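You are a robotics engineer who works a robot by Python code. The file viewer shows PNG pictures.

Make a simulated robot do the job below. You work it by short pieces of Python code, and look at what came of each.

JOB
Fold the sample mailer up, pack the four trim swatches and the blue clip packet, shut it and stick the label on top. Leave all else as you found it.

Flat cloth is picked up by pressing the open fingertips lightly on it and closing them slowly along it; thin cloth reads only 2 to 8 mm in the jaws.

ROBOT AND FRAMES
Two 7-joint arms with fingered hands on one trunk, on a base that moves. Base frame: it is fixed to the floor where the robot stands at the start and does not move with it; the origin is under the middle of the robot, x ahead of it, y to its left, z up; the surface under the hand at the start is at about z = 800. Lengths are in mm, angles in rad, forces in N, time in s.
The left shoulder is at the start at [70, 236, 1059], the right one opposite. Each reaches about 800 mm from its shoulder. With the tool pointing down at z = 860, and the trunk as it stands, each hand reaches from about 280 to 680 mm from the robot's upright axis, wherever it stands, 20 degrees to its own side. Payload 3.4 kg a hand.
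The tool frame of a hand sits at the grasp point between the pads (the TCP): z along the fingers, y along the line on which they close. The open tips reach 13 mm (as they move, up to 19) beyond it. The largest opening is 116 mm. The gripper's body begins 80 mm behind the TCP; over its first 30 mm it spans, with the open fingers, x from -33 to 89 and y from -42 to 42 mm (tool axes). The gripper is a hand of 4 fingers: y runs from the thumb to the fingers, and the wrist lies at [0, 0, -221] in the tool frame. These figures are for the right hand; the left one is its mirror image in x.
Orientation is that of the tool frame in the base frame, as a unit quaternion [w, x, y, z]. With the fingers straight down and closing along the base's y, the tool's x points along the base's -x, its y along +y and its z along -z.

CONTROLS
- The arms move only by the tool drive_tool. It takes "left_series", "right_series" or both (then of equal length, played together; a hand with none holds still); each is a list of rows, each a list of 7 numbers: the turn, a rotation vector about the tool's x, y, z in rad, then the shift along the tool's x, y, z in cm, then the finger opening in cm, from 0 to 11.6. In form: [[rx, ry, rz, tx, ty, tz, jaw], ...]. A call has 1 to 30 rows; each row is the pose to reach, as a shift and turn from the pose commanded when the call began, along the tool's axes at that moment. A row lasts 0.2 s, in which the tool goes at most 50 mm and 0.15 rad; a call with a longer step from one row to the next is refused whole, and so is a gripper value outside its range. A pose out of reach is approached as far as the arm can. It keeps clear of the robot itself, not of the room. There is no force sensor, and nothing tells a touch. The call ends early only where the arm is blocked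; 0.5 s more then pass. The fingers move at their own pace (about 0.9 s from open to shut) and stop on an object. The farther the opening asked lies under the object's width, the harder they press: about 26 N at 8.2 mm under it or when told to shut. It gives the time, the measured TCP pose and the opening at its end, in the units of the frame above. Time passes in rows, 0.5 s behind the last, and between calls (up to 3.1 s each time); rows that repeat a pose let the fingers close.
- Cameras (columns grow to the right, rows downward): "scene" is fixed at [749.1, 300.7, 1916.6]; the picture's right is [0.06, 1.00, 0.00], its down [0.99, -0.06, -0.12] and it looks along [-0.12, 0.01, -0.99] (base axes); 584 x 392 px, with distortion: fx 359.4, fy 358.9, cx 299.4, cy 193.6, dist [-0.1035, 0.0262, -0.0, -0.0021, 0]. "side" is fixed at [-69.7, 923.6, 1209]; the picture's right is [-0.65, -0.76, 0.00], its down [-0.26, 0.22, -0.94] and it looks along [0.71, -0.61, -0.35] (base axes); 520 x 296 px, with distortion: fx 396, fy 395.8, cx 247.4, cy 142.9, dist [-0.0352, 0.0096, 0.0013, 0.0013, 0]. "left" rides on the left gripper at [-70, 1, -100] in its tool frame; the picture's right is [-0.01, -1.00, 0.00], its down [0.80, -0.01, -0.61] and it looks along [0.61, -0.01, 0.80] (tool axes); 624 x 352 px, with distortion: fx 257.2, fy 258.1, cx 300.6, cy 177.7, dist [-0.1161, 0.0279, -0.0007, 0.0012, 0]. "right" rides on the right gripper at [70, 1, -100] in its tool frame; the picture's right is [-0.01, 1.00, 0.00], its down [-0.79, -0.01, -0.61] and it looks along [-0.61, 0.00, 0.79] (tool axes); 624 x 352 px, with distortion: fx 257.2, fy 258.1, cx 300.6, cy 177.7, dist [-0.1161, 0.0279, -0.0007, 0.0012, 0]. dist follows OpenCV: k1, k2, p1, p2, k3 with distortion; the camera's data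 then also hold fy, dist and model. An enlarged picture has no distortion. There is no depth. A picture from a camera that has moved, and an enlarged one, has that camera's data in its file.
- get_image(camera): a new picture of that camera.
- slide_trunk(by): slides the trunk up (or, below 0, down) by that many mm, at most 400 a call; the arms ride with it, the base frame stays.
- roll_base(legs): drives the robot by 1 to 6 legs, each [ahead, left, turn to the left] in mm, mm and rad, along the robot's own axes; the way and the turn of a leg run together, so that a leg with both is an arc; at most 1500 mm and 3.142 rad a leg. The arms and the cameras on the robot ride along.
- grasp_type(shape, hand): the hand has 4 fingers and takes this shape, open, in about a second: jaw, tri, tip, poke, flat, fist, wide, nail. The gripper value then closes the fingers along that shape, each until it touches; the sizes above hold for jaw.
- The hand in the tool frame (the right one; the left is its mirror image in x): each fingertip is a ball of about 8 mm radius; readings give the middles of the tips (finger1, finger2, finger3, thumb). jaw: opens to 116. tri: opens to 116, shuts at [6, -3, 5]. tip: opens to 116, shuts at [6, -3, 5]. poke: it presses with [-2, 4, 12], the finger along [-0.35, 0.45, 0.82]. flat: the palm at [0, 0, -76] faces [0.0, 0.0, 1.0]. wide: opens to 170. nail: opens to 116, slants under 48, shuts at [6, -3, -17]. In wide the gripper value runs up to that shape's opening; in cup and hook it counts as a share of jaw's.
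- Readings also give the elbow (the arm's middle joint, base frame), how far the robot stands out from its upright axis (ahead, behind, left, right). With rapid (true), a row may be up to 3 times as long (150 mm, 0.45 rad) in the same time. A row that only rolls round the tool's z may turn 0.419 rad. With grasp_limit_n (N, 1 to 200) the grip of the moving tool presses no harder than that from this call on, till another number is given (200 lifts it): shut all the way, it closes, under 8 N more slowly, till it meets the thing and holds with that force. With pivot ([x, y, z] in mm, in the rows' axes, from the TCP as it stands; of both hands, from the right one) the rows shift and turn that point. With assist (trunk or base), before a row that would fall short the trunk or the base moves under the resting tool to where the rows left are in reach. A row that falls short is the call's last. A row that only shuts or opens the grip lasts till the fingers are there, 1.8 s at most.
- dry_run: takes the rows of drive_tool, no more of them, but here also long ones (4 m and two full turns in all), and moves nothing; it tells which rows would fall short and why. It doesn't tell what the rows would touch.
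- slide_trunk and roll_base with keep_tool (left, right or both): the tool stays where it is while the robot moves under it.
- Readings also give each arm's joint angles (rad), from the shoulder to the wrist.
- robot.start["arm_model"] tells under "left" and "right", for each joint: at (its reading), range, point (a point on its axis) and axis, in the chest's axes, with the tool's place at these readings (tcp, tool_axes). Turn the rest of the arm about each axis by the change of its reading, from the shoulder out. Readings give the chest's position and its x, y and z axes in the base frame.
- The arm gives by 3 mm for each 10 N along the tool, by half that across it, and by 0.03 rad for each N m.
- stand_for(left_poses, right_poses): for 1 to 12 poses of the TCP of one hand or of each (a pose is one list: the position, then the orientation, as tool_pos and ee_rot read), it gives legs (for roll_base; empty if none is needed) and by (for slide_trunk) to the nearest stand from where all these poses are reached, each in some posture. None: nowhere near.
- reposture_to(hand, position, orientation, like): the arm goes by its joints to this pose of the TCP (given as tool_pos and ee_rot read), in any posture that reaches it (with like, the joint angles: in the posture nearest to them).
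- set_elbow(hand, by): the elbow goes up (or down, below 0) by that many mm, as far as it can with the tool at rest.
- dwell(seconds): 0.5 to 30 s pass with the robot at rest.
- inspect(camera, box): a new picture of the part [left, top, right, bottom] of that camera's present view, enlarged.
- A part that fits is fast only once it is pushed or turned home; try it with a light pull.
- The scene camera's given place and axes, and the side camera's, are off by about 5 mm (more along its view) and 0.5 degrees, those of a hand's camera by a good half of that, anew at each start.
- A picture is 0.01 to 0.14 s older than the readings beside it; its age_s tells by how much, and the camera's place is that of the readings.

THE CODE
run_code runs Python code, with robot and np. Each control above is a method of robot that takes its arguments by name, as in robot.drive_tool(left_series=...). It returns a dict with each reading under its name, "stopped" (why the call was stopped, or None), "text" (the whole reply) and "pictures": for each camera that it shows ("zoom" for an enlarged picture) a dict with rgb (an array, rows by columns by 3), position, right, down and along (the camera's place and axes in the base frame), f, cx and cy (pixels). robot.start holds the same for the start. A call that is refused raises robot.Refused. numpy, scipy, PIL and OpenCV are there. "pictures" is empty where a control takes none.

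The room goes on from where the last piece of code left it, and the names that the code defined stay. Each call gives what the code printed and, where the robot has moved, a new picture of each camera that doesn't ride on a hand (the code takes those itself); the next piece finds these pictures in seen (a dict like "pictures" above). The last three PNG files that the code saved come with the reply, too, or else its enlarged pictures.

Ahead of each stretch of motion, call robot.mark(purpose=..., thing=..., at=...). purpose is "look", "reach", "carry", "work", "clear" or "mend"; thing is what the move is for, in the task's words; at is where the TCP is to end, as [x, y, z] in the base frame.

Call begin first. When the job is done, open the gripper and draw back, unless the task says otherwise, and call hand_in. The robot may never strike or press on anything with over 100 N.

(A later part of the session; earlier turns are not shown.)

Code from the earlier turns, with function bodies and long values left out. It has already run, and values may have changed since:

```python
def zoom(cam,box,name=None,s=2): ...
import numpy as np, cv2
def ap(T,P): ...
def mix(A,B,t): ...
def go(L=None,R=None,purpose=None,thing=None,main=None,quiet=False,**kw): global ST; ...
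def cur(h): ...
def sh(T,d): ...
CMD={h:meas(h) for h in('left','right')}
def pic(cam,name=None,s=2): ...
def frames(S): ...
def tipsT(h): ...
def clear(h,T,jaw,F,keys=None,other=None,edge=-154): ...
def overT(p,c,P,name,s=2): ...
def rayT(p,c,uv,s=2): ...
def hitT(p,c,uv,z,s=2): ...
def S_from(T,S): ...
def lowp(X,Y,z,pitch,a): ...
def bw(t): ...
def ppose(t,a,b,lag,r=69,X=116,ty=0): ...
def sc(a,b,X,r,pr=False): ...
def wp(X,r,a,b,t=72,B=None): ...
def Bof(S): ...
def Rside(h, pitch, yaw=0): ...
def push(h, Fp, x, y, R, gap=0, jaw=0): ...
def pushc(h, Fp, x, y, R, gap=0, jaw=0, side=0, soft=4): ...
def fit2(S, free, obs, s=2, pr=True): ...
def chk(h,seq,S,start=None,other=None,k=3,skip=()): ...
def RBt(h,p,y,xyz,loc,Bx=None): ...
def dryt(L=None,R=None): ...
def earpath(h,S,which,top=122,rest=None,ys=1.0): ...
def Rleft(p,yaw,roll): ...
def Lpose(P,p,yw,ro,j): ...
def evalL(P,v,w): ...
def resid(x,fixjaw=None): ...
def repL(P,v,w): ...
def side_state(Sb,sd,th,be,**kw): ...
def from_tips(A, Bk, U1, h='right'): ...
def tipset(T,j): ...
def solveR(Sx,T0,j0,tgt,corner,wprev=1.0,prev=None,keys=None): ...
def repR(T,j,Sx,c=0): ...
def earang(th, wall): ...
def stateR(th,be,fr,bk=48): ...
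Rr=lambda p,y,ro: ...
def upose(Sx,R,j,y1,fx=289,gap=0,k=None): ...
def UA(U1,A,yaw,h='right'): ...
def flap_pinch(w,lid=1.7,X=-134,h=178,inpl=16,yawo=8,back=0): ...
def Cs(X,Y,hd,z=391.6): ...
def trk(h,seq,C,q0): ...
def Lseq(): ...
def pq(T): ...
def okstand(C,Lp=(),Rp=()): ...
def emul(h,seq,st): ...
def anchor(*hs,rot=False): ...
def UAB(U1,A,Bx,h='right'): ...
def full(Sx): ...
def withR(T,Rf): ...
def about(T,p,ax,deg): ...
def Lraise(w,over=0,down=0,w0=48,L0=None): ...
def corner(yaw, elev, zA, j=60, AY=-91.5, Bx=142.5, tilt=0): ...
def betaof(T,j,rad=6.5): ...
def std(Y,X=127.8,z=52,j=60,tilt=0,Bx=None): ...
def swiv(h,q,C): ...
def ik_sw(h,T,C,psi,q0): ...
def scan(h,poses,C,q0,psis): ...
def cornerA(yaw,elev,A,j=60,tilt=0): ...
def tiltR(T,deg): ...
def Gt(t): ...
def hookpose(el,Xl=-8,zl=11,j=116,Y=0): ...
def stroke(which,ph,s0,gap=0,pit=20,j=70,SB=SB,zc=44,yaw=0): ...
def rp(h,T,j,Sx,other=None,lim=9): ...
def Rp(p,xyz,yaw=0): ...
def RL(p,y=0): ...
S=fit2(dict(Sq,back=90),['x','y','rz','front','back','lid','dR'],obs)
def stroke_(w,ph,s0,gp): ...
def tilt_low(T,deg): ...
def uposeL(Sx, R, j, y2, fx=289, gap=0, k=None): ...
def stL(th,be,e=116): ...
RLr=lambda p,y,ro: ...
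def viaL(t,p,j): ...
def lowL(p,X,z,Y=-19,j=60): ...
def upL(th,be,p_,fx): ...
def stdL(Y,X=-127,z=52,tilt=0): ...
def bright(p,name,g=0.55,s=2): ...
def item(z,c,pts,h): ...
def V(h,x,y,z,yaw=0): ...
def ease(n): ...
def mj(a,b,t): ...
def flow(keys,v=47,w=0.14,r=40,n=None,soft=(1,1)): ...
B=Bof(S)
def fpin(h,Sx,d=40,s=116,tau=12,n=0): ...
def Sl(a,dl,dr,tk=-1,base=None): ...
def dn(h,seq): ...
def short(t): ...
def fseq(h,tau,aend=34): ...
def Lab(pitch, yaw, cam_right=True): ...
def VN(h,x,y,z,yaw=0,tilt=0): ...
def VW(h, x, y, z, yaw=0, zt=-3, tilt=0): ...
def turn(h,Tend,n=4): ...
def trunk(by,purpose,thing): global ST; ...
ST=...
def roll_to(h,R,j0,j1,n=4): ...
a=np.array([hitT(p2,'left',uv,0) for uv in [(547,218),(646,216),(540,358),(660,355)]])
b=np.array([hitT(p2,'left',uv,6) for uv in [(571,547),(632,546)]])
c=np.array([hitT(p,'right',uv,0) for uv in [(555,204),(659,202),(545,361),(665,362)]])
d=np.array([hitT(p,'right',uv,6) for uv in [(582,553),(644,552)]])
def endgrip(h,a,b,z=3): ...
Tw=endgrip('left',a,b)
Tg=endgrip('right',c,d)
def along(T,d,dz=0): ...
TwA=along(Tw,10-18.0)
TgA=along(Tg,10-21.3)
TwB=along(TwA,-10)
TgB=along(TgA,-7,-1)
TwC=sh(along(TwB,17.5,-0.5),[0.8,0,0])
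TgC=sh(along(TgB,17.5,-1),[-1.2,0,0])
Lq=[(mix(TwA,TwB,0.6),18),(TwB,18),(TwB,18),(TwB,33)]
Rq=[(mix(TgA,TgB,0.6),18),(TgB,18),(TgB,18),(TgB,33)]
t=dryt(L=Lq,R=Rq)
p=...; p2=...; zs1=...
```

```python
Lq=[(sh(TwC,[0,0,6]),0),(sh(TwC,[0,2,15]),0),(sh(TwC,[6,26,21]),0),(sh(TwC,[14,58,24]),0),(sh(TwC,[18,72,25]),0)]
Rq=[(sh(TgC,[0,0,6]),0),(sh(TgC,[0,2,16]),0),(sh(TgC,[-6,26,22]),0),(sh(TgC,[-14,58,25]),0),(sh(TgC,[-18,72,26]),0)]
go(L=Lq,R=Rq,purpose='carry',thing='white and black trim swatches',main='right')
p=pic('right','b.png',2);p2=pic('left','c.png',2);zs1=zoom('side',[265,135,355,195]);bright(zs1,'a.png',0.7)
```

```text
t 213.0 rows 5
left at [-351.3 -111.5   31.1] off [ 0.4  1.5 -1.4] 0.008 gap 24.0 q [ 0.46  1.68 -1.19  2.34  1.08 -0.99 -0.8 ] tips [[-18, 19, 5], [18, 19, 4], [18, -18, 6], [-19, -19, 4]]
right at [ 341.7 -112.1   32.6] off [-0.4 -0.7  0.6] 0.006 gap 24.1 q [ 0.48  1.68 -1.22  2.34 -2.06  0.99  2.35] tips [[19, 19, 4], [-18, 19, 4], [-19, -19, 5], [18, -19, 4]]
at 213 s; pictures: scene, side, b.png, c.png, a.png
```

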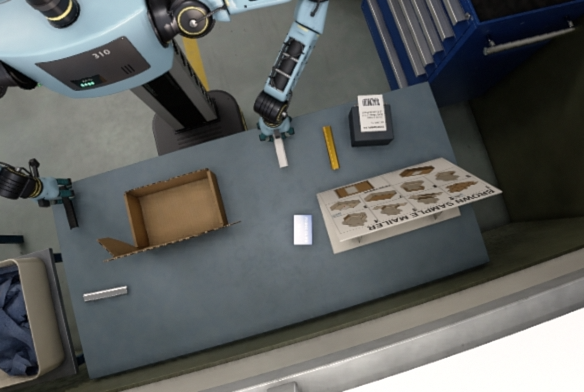

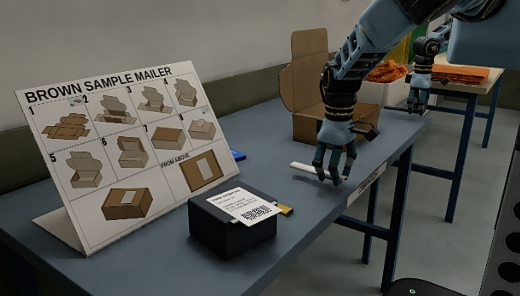

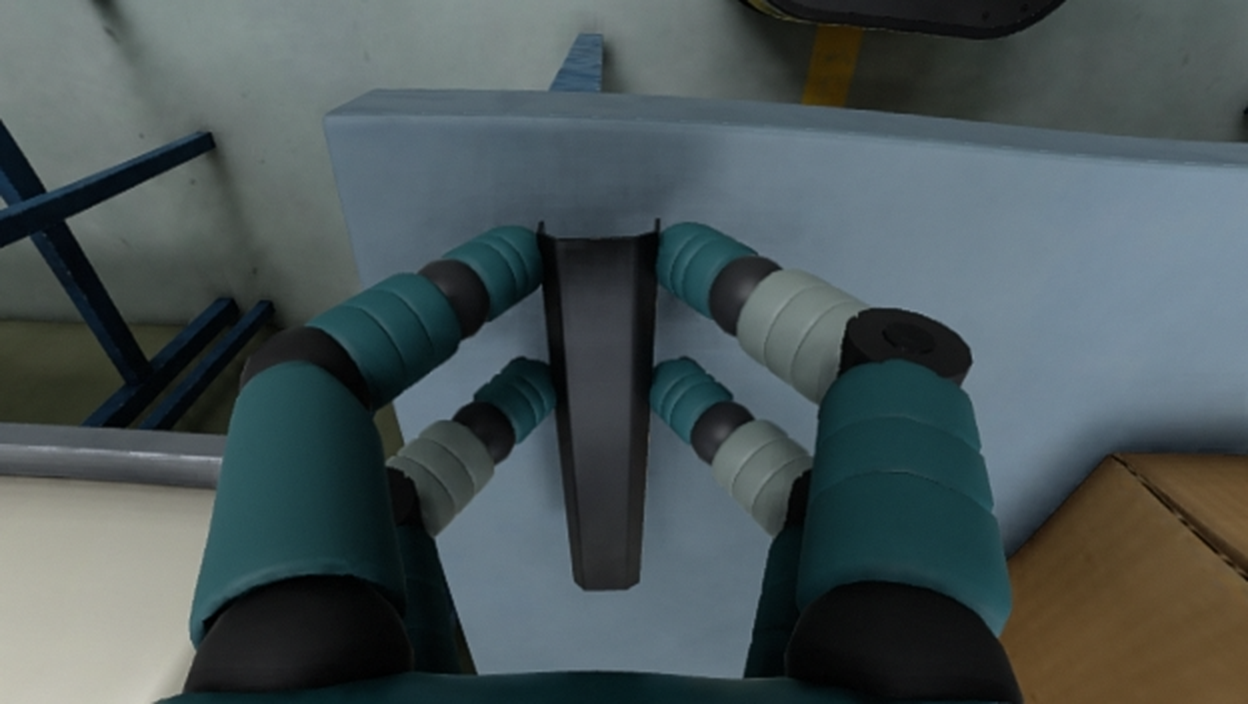

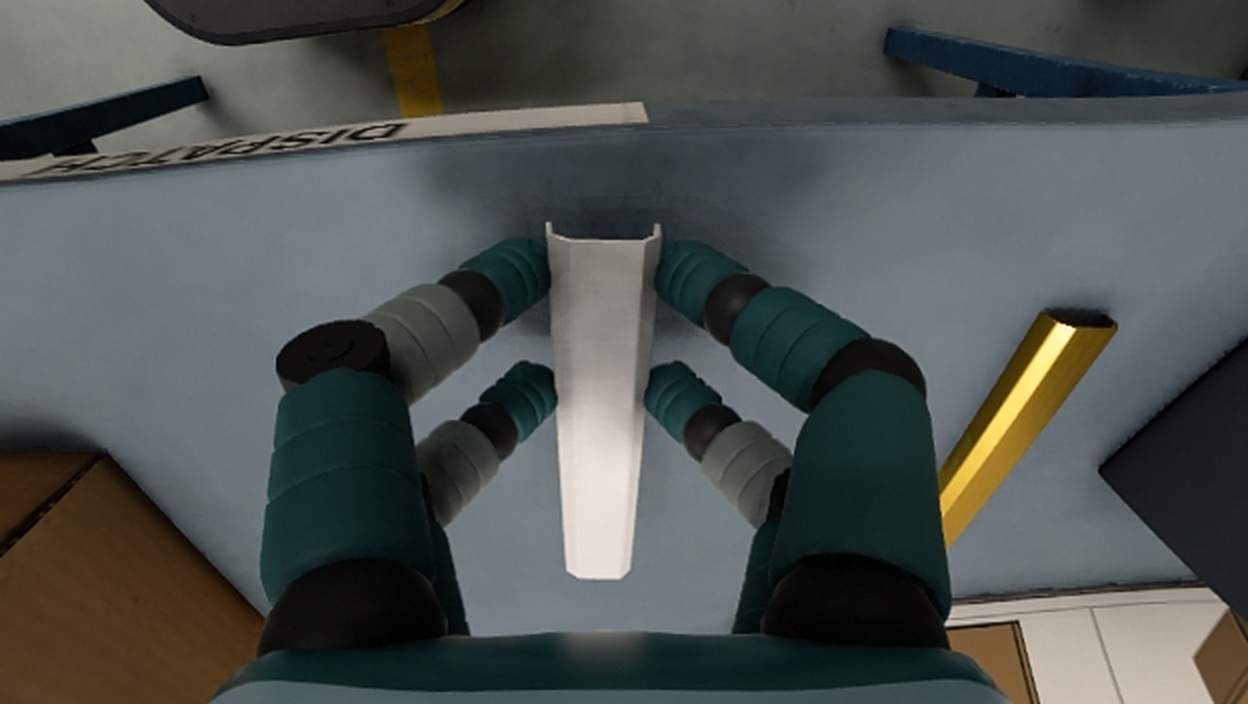

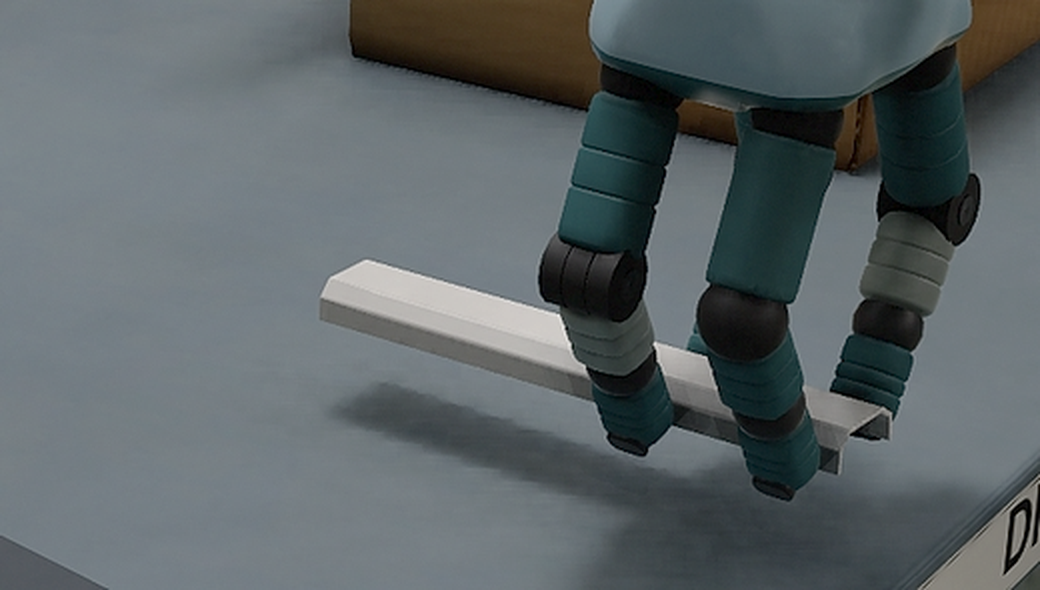

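```python
print('L corner',hitT(p2,'left',(107,452),0).round(1),'R corner',hitT(p,'right',(1115,455),0).round(1),ap(B,[[-133,-83,0],[133,-83,0]]).round(1))
def put(h,X,j=0,Y=-38):
    m=1 if h=='right' else -1;q=ap(B,[X,Y,0]);c=CMD[h][:3,3]
    keys=[(CMD[h],j),(V(h,c[0]-m*70,-60,116,0),j),(V(h,q[0]+m*50,-42,116,0),j),(V(h,q[0],q[1],108,0),j),(V(h,q[0],q[1],11.5,0),j)]
    return flow(keys,r=[0,60,40,25,0],v=45)
RP=put('right',63);LP=put('left',-62)
for T,j in RP: print(T[:3,3].round(0))
chk('right',[(T,24) for T,j in RP],S,start=(CMD['right'],24));chk('left',[(T,24) for T,j in LP],S,start=(CMD['left'],24))
d,nm=clear('left',LP[-1][0],30,frames(S),other=('right',RP[-1][0],30));print(d['other'].min(),nm[np.argmin(d['other'])])
print(dryt(L=LP,R=RP),len(LP),len(RP))
```

```text
L corner [-128.2  -39.     0. ] R corner [126.8 -41.3   0. ] [[-134.3  -42.5    0. ]
 [ 131.7  -43.5    0. ]]
[ 329. -102.   49.]
[304. -84.  80.]
[274. -68. 106.]
[235. -57. 119.]
[193. -51. 121.]
[150. -46. 121.]
[109. -35. 120.]
[ 75. -10. 114.]
[62.  2. 79.]
[62.  2. 36.]
[62.  2. 16.]
right {'base': (0.5, 'c+0', 10), 'table': (3.5, 'c+0', 10), 'iR': (4.6, 'c-5', 9), 'sR': (5.9, 'c-5', 9), 'efR': (8.1, 'c-5', 9), 'oR': (12.1, 'c-5', 9), 'front': (15.9, 'c+0', 10)}
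left {'base': (0.5, 'c+0', 10), 'table': (3.5, 'c+0', 10), 'iL': (5.6, 'b-5', 9), 'sL': (6.7, 'b-5', 9), 'efL': (9.1, 'b-5', 9), 'oL': (13.1, 'b-5', 9), 'front': (15.9, 'c-0', 10)}
13.001958198073957 c+5
every row is in reach 11 11
at 213 s; pictures: scene, side
```

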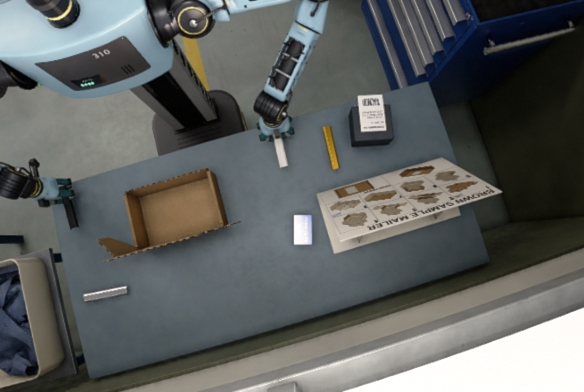

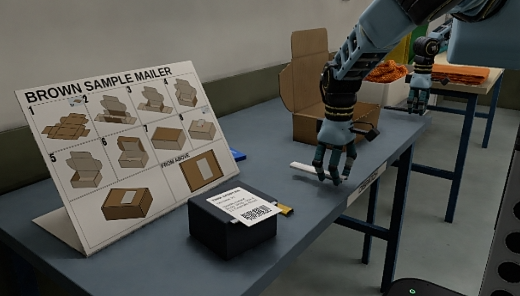

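```python
RP=put('right',63.5);Te=RP[-1][0]
RP+=[(Te,30),(Te,30)]+flow([(Te,30),(sh(Te,[0,0,104]),30),(V('right',200,-12,118,18),34),(V('right',275,70,105,48),38)],r=[0,25,60,0],soft=(1,0))
LP=put('left',-63);n0=len(RP)-len(LP)-2
keysL=[cur('left')]+LP
LP=[cur('left')]*3+flow(keysL,r=10,n=len(RP)-5,v=45);Tl=LP[-1][0];LP+=[(Tl,30),(Tl,30)]
for i,(a,b) in enumerate(zip(LP,RP)): print(i,a[0][:3,3].round(0),b[0][:3,3].round(0),end=' | ')
chk('right',[(T,max(j,24)) for T,j in RP],S,start=(CMD['right'],24))
t=dryt(L=LP,R=RP);print(t,len(LP),len(RP))
```

```text
0 [-352. -113.   32.] [ 329. -102.   49.] | 1 [-352. -113.   32.] [304. -84.  80.] | 2 [-352. -113.   32.] [275. -68. 105.] | 3 [-343. -107.   43.] [236. -57. 119.] | 4 [-328.  -95.   62.] [193. -51. 121.] | 5 [-313.  -84.   81.] [150. -46. 121.] | 6 [-294.  -74.   97.] [109. -35. 120.] | 7 [-272.  -65.  110.] [ 75.  -9. 114.] | 8 [-248.  -58.  118.] [62.  2. 79.] | 9 [-221.  -54.  120.] [62.  2. 36.] | 10 [-195.  -51.  121.] [62.  2. 16.] | 11 [-168.  -48.  121.] [62.  2. 16.] | 12 [-141.  -43.  121.] [62.  2. 16.] | 13 [-116.  -35.  120.] [62.  2. 42.] | 14 [-93. -21. 117.] [62.  2. 89.] | 15 [-75.  -7. 106.] [ 86.  -1. 121.] | 16 [-66.   1.  82.] [133.  -5. 122.] | 17 [-64.   2.  55.] [179.  -6. 122.] | 18 [-64.   2.  29.] [213.   6. 120.] | 19 [-64.   2.  16.] [235.  27. 117.] | 20 [-64.   2.  16.] [255.  48. 113.] | 21 [-64.   2.  16.] [275.  70. 110.] | right {'base': (0.5, 'c-0', 12), 'sR': (2.9, 'c-5', 13), 'iR': (2.9, 'c-5', 11), 'table': (3.5, 'c-0', 12), 'efR': (6.4, 'c-5', 11), 'oR': (10.4, 'c-5', 11), 'front': (15.9, 'c+0', 10)}
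every row is in reach 22 22
at 213 s; pictures: scene, side
```

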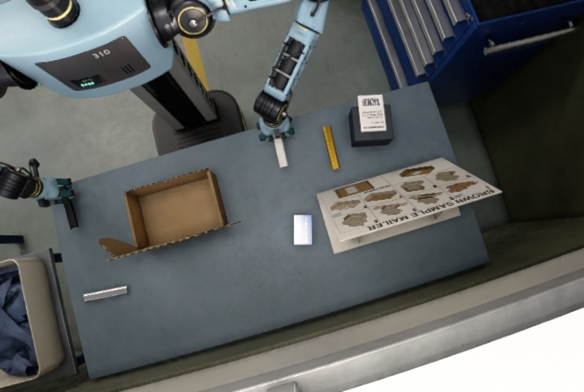

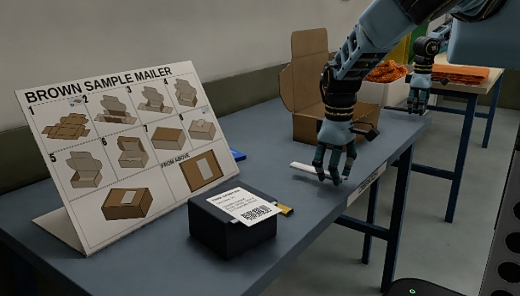

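```python
go(L=LP,R=RP,purpose='carry',thing='black and white trim swatches, into the mailer',main='left')
z1=zoom('scene',[70,120,290,280],'a.png',2)
p=pic('right','b.png',2);p2=pic('left','c.png',2)
```

```text
t 218.1 rows 22
left at [-65.3   0.5  15.7] off [-1.2 -1.7 -0.8] 0.013 gap 27.7 q [ 0.81  0.49 -1.34  1.83  0.88 -1.57 -0.32] tips [[-19, 20, 5], [19, 22, 5], [18, -22, 5], [-19, -21, 4]]
right at [276.8  71.1 111.9] off [1.8 1.1 1.9] 0.007 gap 37.6 q [ 0.88  1.06 -1.03  1.88 -1.9   1.58  1.45] tips [[19, 27, 5], [-19, 28, 5], [-19, -28, 5], [18, -27, 4]]
at 218 s; pictures: scene, side, a.png, b.png, c.png
```

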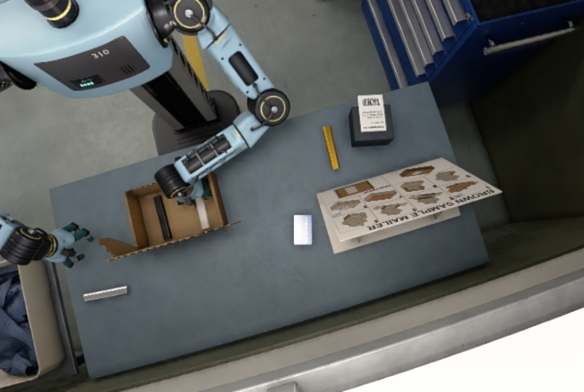

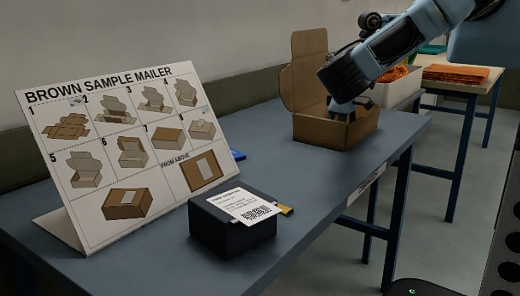

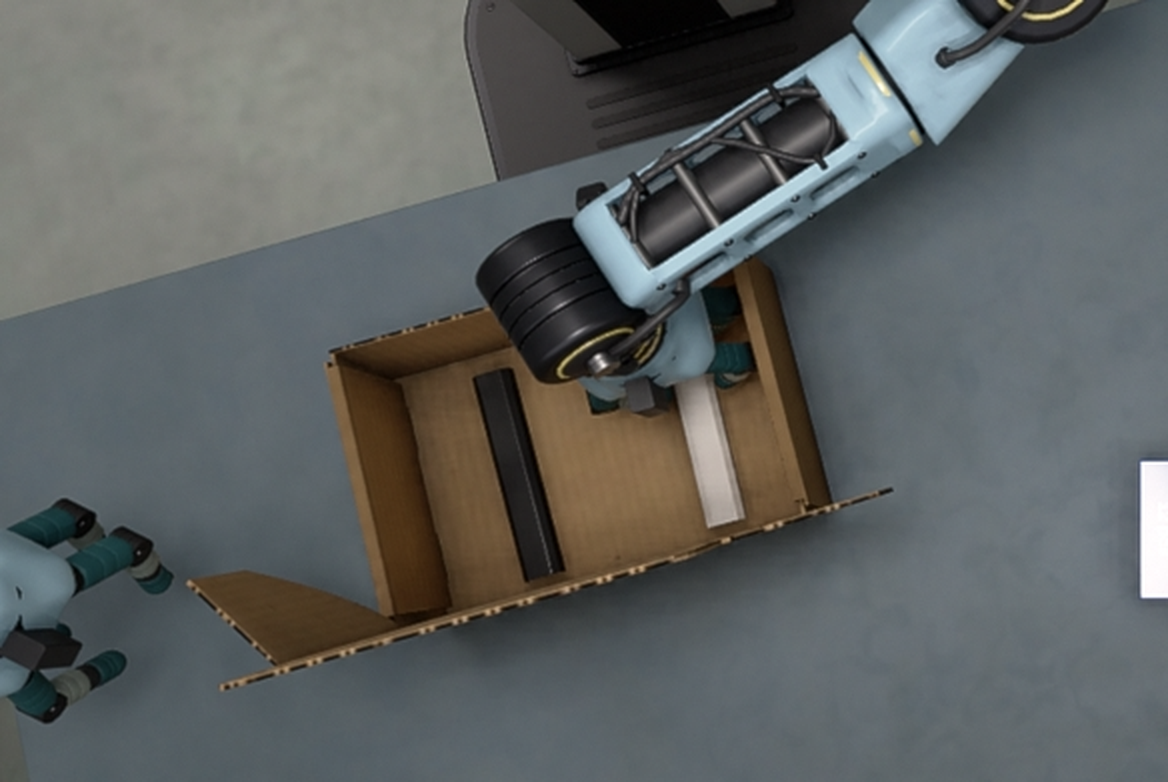

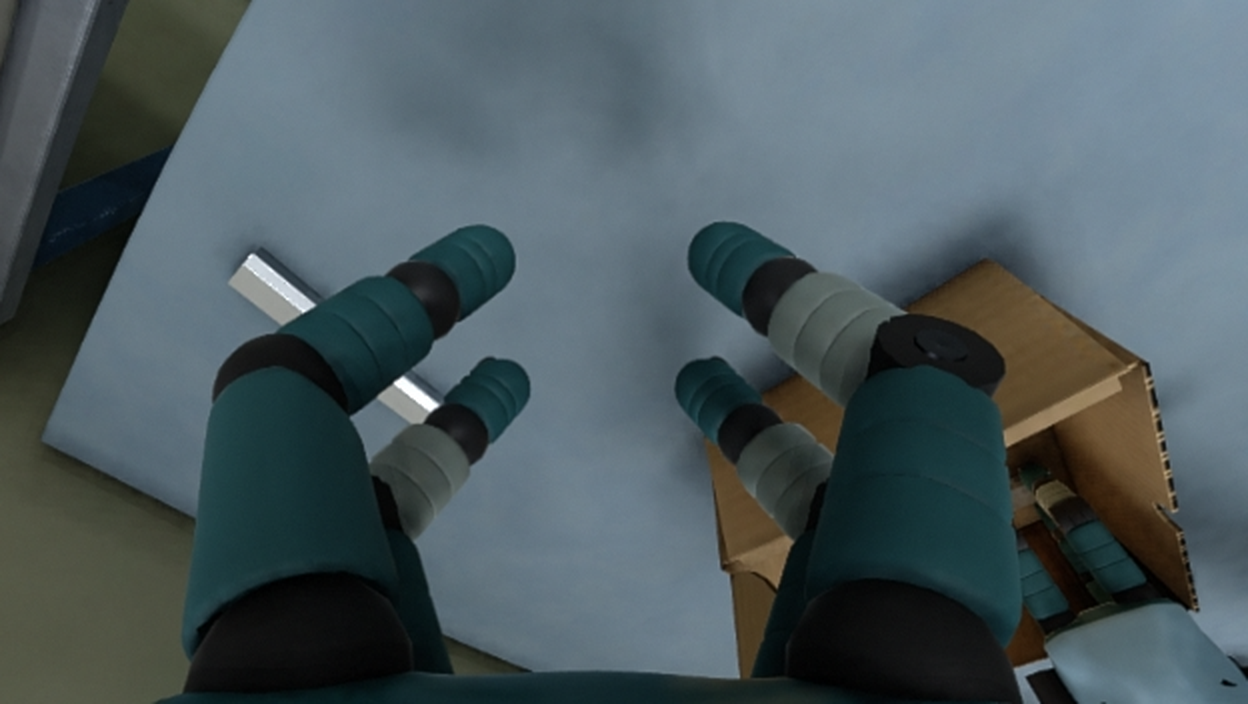

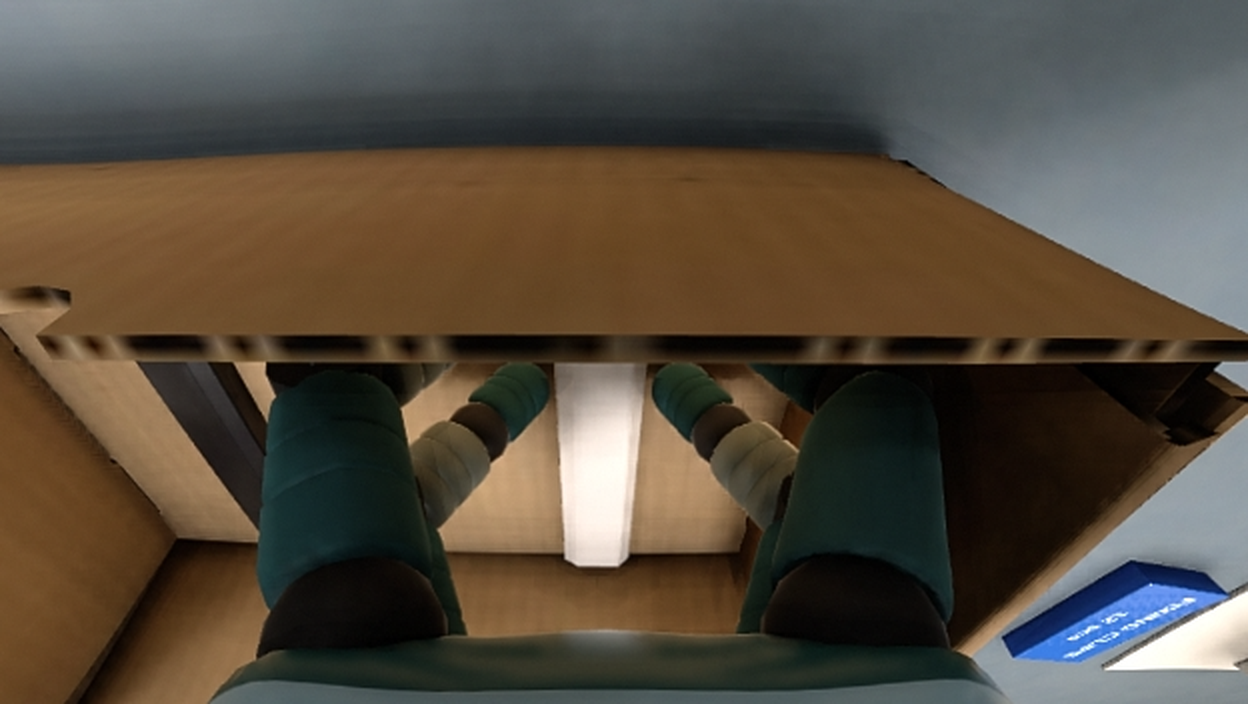

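```python
Tl=CMD['left']
Tgo=V('left',-506.5,-18,7,-4.8);Tch=V('right',288.5,223.5,7,85.8)
Lq=flow([(Tl,30),(sh(Tl,[0,0,104]),30),(V('left',-400,-10,112,-3),34),(sh(Tgo,[6,0,70]),36),(sh(Tgo,[0,0,22]),36)],r=[0,25,90,35,0])
Rq=flow([cur('right'),(sh(Tch,[0,-20,60]),38),(sh(Tch,[0,0,22]),38)],r=[0,40,0],v=30,w=0.09)
chk('left',Lq,S)
t=dryt(L=Lq,R=Rq);print(t,len(Lq),len(Rq))
if t.startswith('every'):
    go(L=Lq,R=Rq,purpose='reach',thing='gold and chrome trim swatches',main='left')
    p=pic('right','b.png',2);p2=pic('left','c.png',2);za=zoom('scene',[260,80,410,190],'a.png',2)
```

```text
left {'iL': (3.4, 'b-5', 0), 'sL': (3.5, 'b-5', 0), 'efL': (6.9, 'b-5', 0), 'base': (8.7, 'c+0', 0), 'oL': (10.9, 'b-5', 0), 'table': (11.7, 'c+0', 0)}
every row is in reach 14 10
t 222.3 rows 14
left at [-506.7  -15.8   34.7] off [-0.2  2.2  0.7] 0.005 gap 35.2 q [ 0.56  1.57 -1.08  1.7   1.49 -1.04 -1.51] tips [[-19, 26, 5], [19, 27, 5], [19, -25, 5], [-20, -26, 5]]
right at [286.2 226.2  36.3] off [-2.3  2.7  2.3] 0.008 gap 37.7 q [ 1.11  0.48 -1.16  0.76 -1.98  1.39  0.3 ] tips [[19, 27, 5], [-19, 28, 5], [-19, -28, 5], [18, -27, 4]]
at 222 s; pictures: scene, side, b.png, c.png, a.png
```

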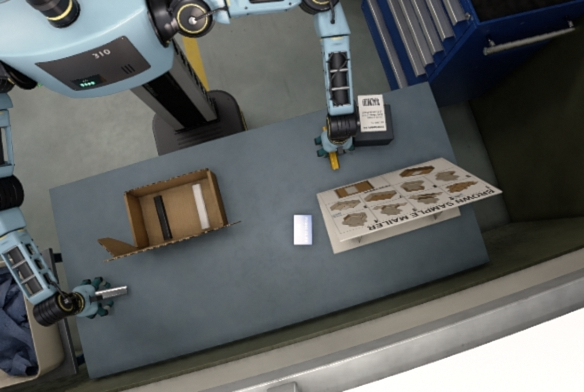

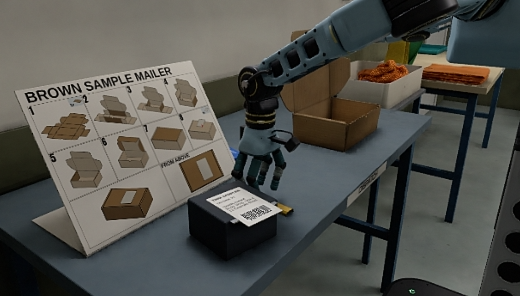

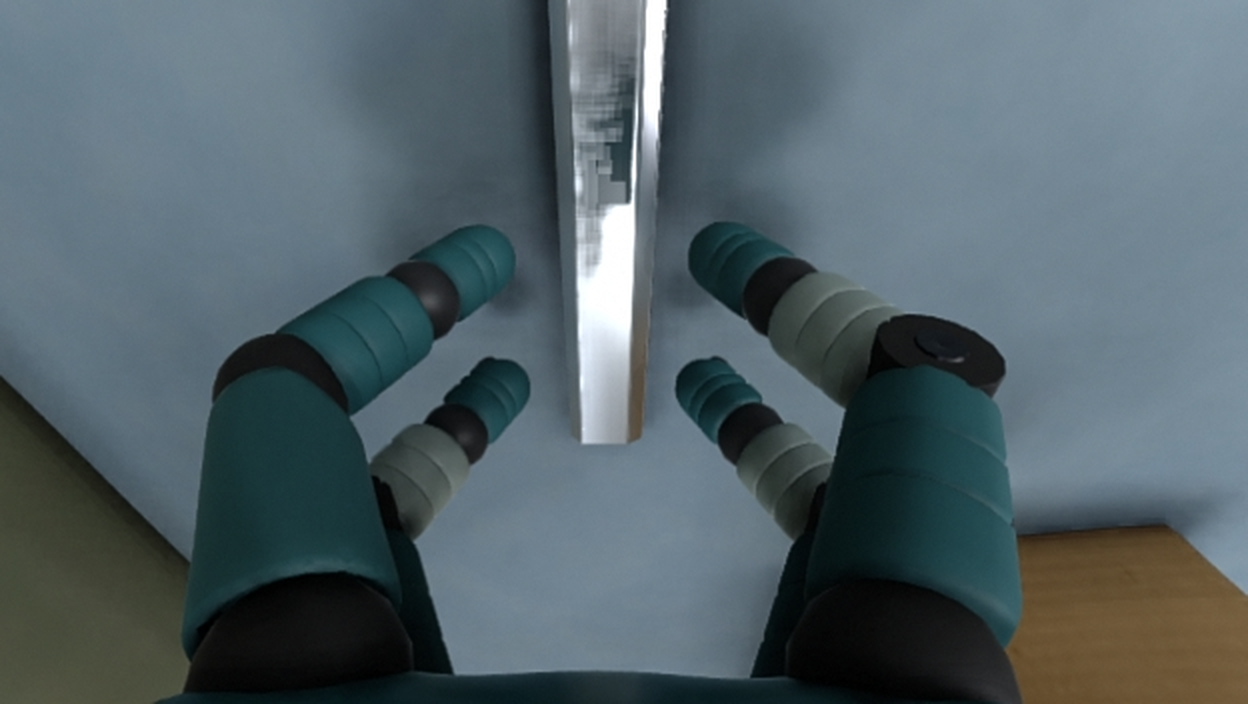

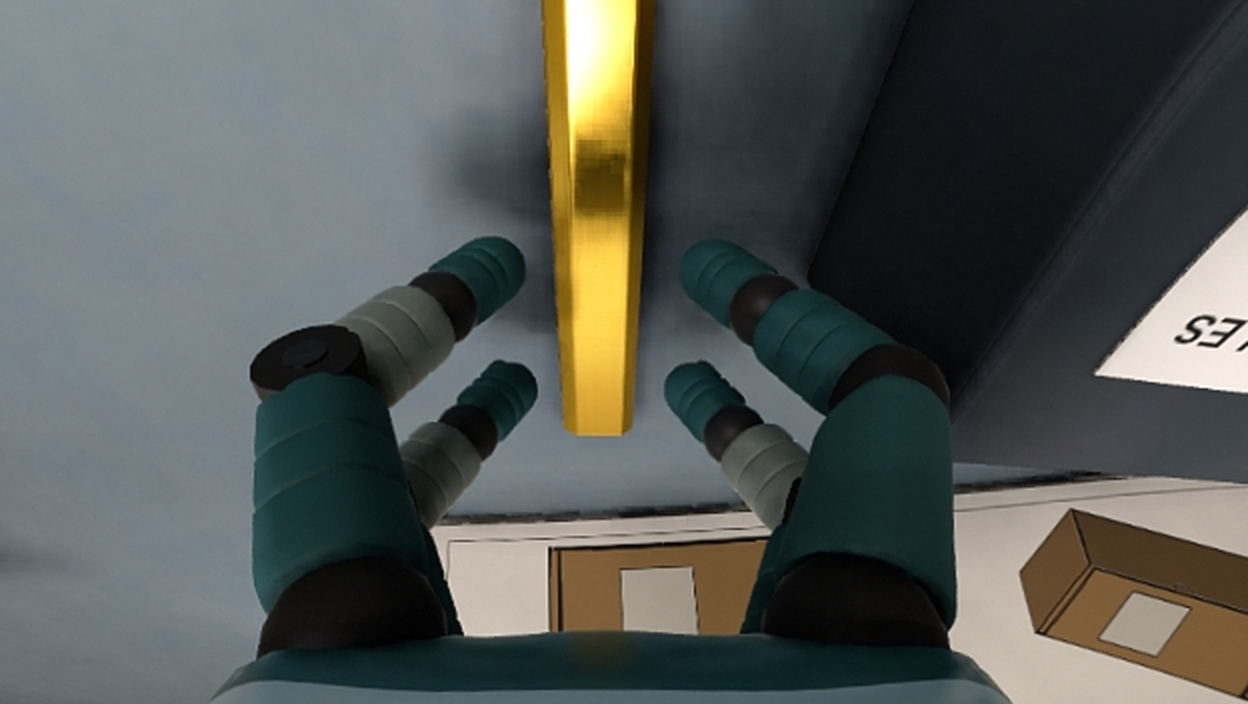

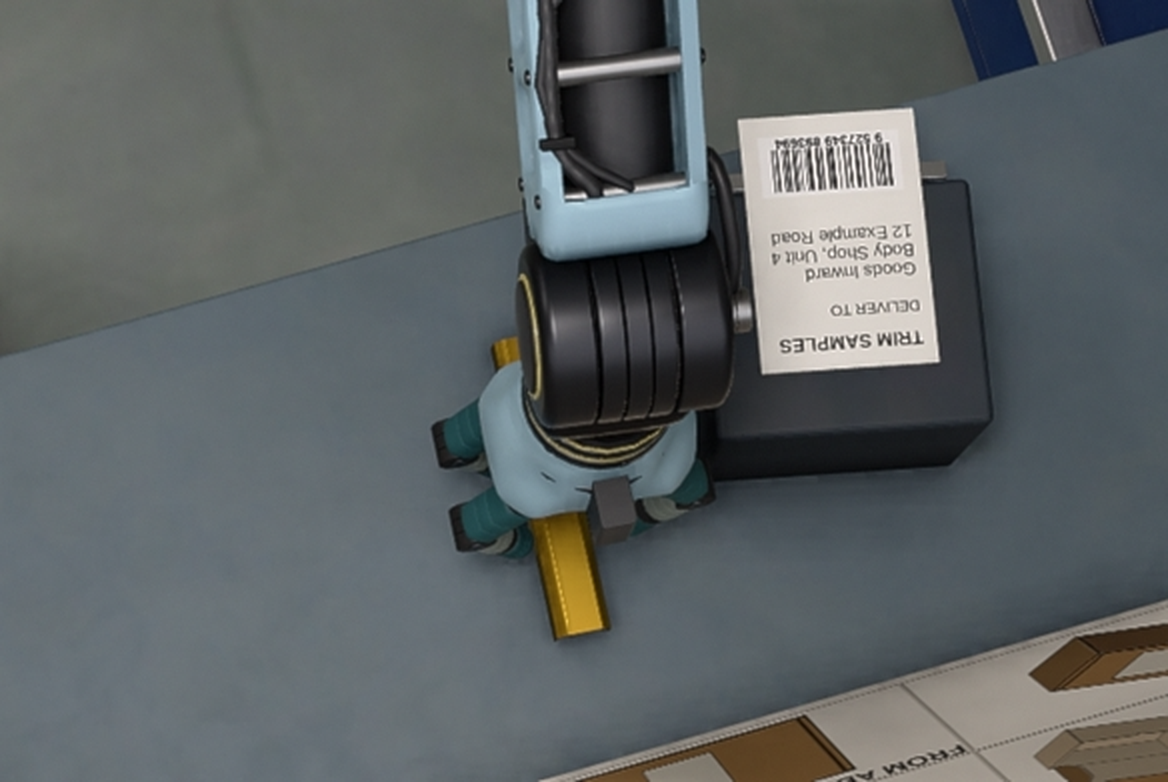

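```python
print('gold far',hitT(p2,'left',(564,431),6).round(1),hitT(p2,'left',(633,429),6).round(1),'chrome far',hitT(p,'right',(571,437),6).round(1),hitT(p,'right',(643,437),6).round(1))
Tgo=V('left',-506.5,-20,6,-4.8);Tch=V('right',290.5,220.5,4.5,85.8)
go(L=[(sh(Tgo,[0,0,7]),33),(Tgo,33),(Tgo,0)],R=[(sh(Tch,[0,0,7]),33),(Tch,33),(Tch,0)],purpose='reach',thing='gold and chrome trim swatches',main='left',grasp_limit_n=4)
Tgo2=V('left',-485,-136.5,6.5,0);Tch2=V('right',340,-134.5,6.5,0)
Lq=flow([(Tgo,0),(Tgo2,0)],v=18);Rq=flow([(Tch,0),(Tch2,0)],v=36,w=0.135)
t=dryt(L=Lq,R=Rq);print(t,len(Lq),len(Rq))
if t.startswith('every') and all(16<ST[h+'_finger_gap']<27 for h in('left','right')):
    go(L=Lq,R=Rq,purpose='work',thing='gold and chrome trim swatches, to the table edge',main='right')
p=pic('right','b.png',2);p2=pic('left','c.png',2);zs1=zoom('side',[250,170,350,240]);bright(zs1,'a.png',0.7)
```

```text
gold far [-486.4   45.6    6. ] [-511.9   46.6    6. ] chrome far [223.7 241.4   6. ] [222.  215.9   6. ]
t 224.2 rows 3
left at [-504.7  -17.4   15.7] off [1.8 2.6 4.7] 0.009 gap 19.9 q [ 0.53  1.52 -1.09  1.66  1.47 -1.01 -1.51] tips [[-19, 15, 4], [20, 15, 3], [19, -14, 4], [-19, -16, 4]]
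right at [288.9 220.3  13.6] off [-1.6 -0.2  4.1] 0.01 gap 19.7 q [ 1.08  0.46 -1.17  0.72 -1.99  1.34  0.28] tips [[19, 19, 4], [-19, 17, 4], [-19, -15, 4], [17, -14, 4]]
every row is in reach 8 13
t 227.5 rows 13
left at [-485.7 -132.4   13.9] off [-0.7  4.1  2.4] 0.009 gap 19.8 q [ 0.49  1.85 -1.37  2.03  1.39 -0.69 -1.27] tips [[-19, 14, 4], [20, 15, 3], [19, -13, 4], [-17, -16, 3]]
right at [ 340.6 -132.9   15.4] off [0.6 1.6 3.9] 0.01 gap 18.1 q [ 0.33  1.68 -1.19  2.34 -2.18  0.91  2.47] tips [[19, 15, 3], [-19, 17, 4], [-20, -14, 4], [18, -16, 4]]
at 227 s; pictures: scene, side, b.png, c.png, a.png
```

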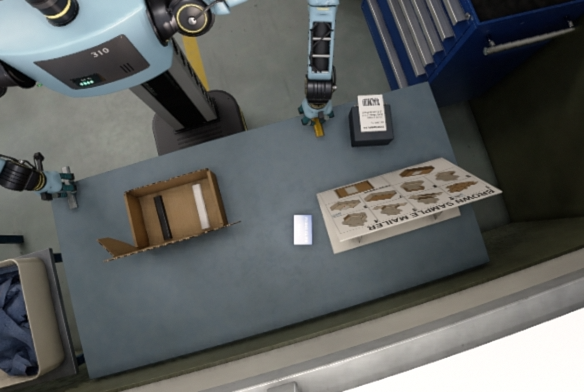

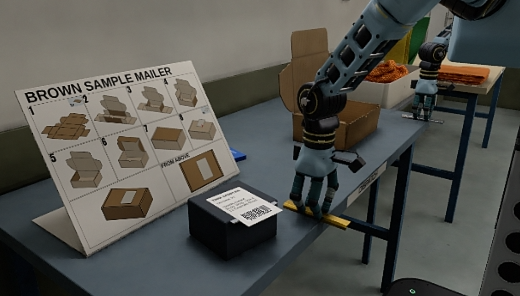

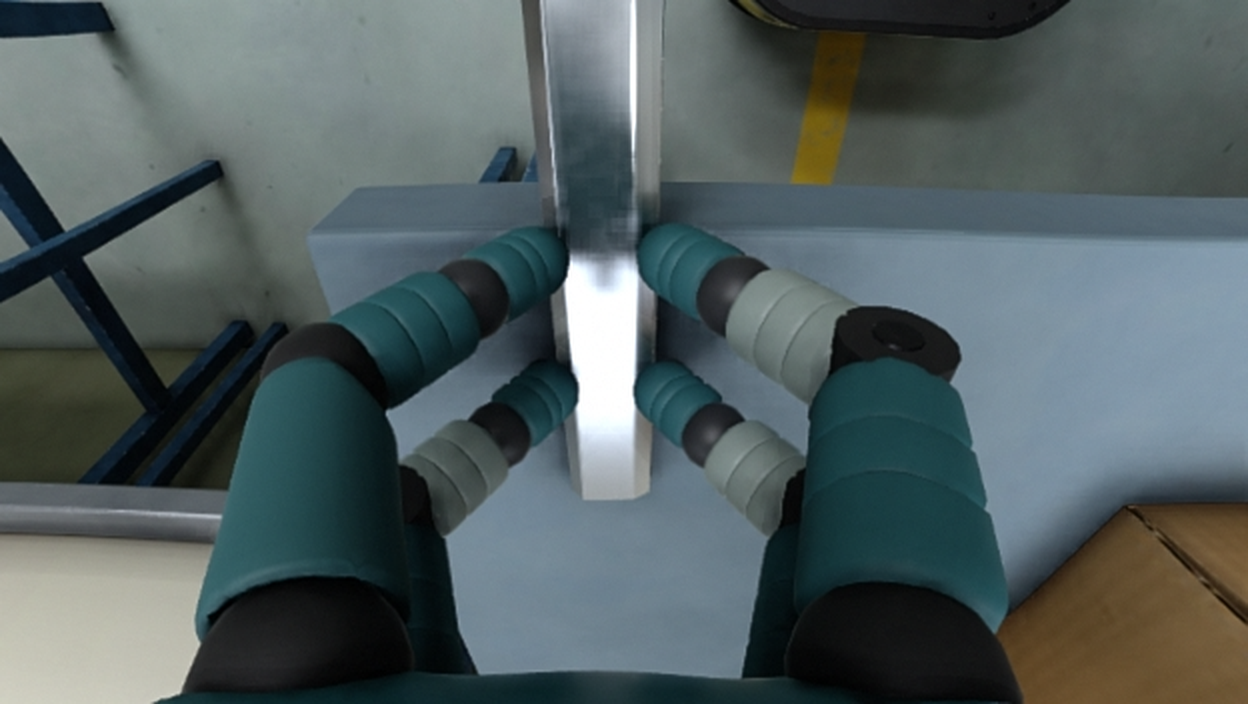

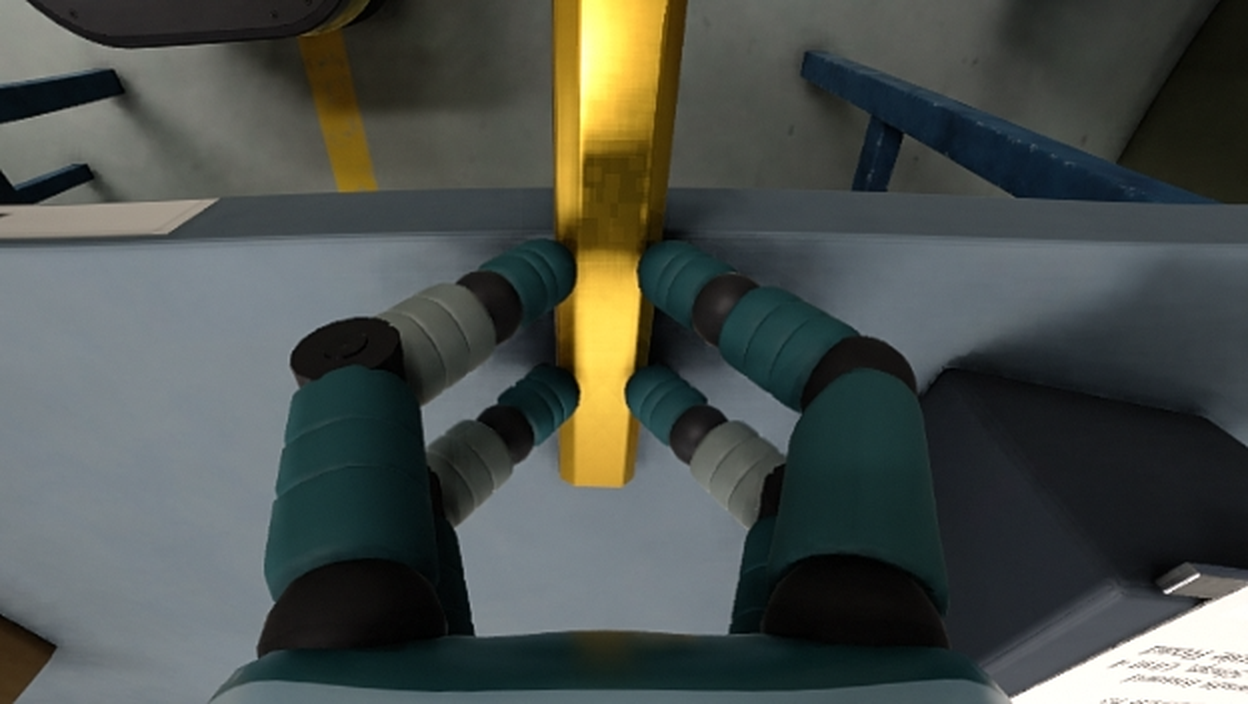

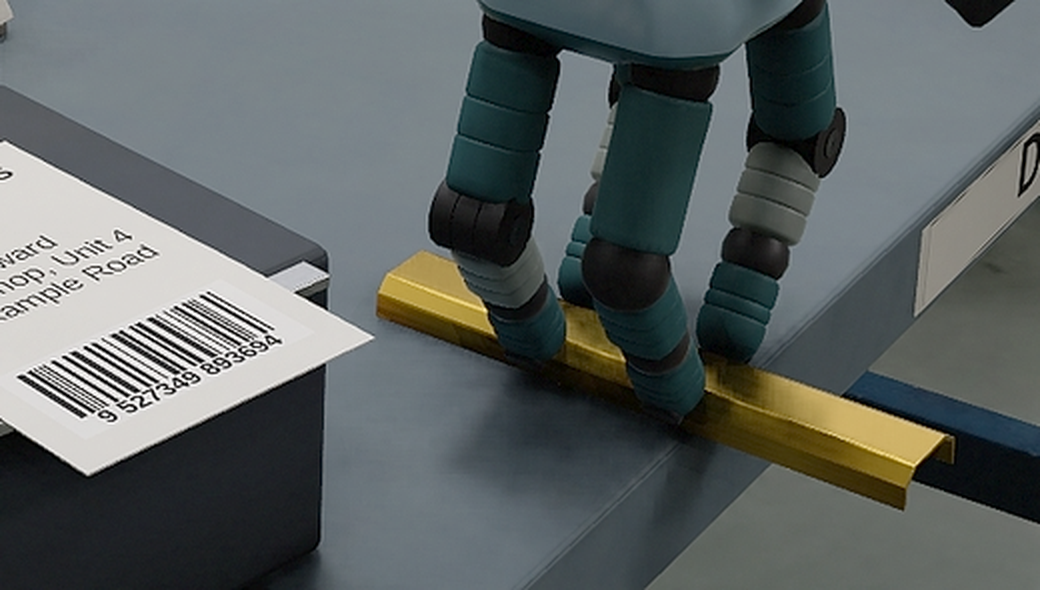

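```python
def ovh(pc,h,far,near,edge):
    f=np.mean([hitT(pc,h,u,6) for u in far],0);n=np.mean([hitT(pc,h,u,6) for u in near],0);e=np.mean([hitT(pc,h,u,0) for u in edge],0)
    u=(f-n)[:2];u/=np.linalg.norm(u);end=f[:2]-140*u;print(h,'far',f.round(1),'edge',e.round(1),'end',end.round(1),'overhang',((e[1]-end[1])/u[1]).round(1),'yaw',np.degrees(np.arctan2(-u[0],u[1])).round(1));return end,u,e[1]
gL=ovh(p2,'left',[(560,480),(634,481)],[(553,5),(686,5)],[(480,232),(740,231)])
gR=ovh(p,'right',[(571,492),(650,492)],[(521,5),(664,5)],[(420,230),(780,229)])
print(hitT(zs1,'side',(903,510),0).round(1),hitT(zs1,'side',(680,432),0).round(1))
```

```text
left far [-483.1  -66.9    6. ] edge [-486.4 -154.9    0. ] end [-487.4 -206.8] overhang 51.9 yaw -1.7
right far [336.3 -64.2   6. ] edge [ 339.4 -153.7   -0. ] end [ 340.5 -204.1] overhang 50.5 yaw 1.7
[-502.  -208.3    0. ] [-501.9 -153.6    0. ]
at 227 s; pictures: none, as the robot has not moved
```

```python
TL1=sh(CMD['left'],[0,-3.5,0]);TR1=sh(CMD['right'],[0,-4.5,0])
go(L=[(TL1,0),(TL1,0),(sh(TL1,[0,0,3]),34)],R=[(TR1,0),(TR1,0),(sh(TR1,[0,0,3]),34)],purpose='work',thing='gold and chrome trim swatches, to the table edge',main='right')
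TwC=V('left',-486.2,-185.5,2.5,-1.7);TgC=V('right',339.6,-183,1,1.7)
Lq=[(mix(CMD['left'],sh(TwC,[0,0,7]),0.6),34),(sh(TwC,[0,0,7]),34),(TwC,34),(TwC,0)]
Rq=[(mix(CMD['right'],sh(TgC,[0,0,8]),0.6),34),(sh(TgC,[0,0,8]),34),(TgC,34),(TgC,0)]
t=dryt(L=Lq,R=Rq);print(t)
if t.startswith('every'): go(L=Lq,R=Rq,purpose='reach',thing='gold and chrome trim swatches',main='right')
print(tipsT('left').round(1),tipsT('right').round(1))
p=pic('right','b.png',2);p2=pic('left','c.png',2);zs1=zoom('side',[270,180,370,250]);bright(zs1,'a.png',0.7)
```

```text
t 229.1 rows 3
left at [-485.5 -137.9   14.6] off [-0.5  2.1  0.1] 0.005 gap 34.5 q [ 0.49  1.86 -1.38  2.04  1.39 -0.68 -1.28] tips [[-19, 25, 5], [19, 25, 4], [18, -25, 5], [-18, -24, 5]]
right at [ 340.6 -138.5   15.8] off [0.6 0.5 1.3] 0.006 gap 33.2 q [ 0.33  1.7  -1.2   2.36 -2.19  0.9   2.48] tips [[19, 25, 5], [-18, 25, 5], [-19, -25, 6], [19, -24, 5]]
every row is in reach
t 231.5 rows 4
left at [-488.9 -184.4    7.4] off [-2.7  1.1 -0.1] 0.009 gap 21.8 q [ 0.43  1.94 -1.48  2.1   1.32 -0.52 -1.28] tips [[-19, 17, 5], [19, 19, 5], [20, -19, 4], [-17, -19, 5]]
right at [ 341.6 -182.5    7.1] off [2.  0.5 1.1] 0.008 gap 22.8 q [ 0.34  1.76 -1.37  2.42 -2.37  0.81  2.56] tips [[20, 20, 4], [-20, 19, 4], [-19, -19, 4], [18, -18, 4]]
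[[-472.1 -203.7    2.3]
 [-469.7 -166.     2.9]
 [-506.8 -164.2    3.5]
 [-508.3 -201.     1.9]] [[ 321.8 -202.7    2.9]
 [ 321.8 -163.7    3.2]
 [ 360.2 -163.3    3.6]
 [ 360.3 -199.6    3. ]]
at 232 s; pictures: scene, side, b.png, c.png, a.png
```

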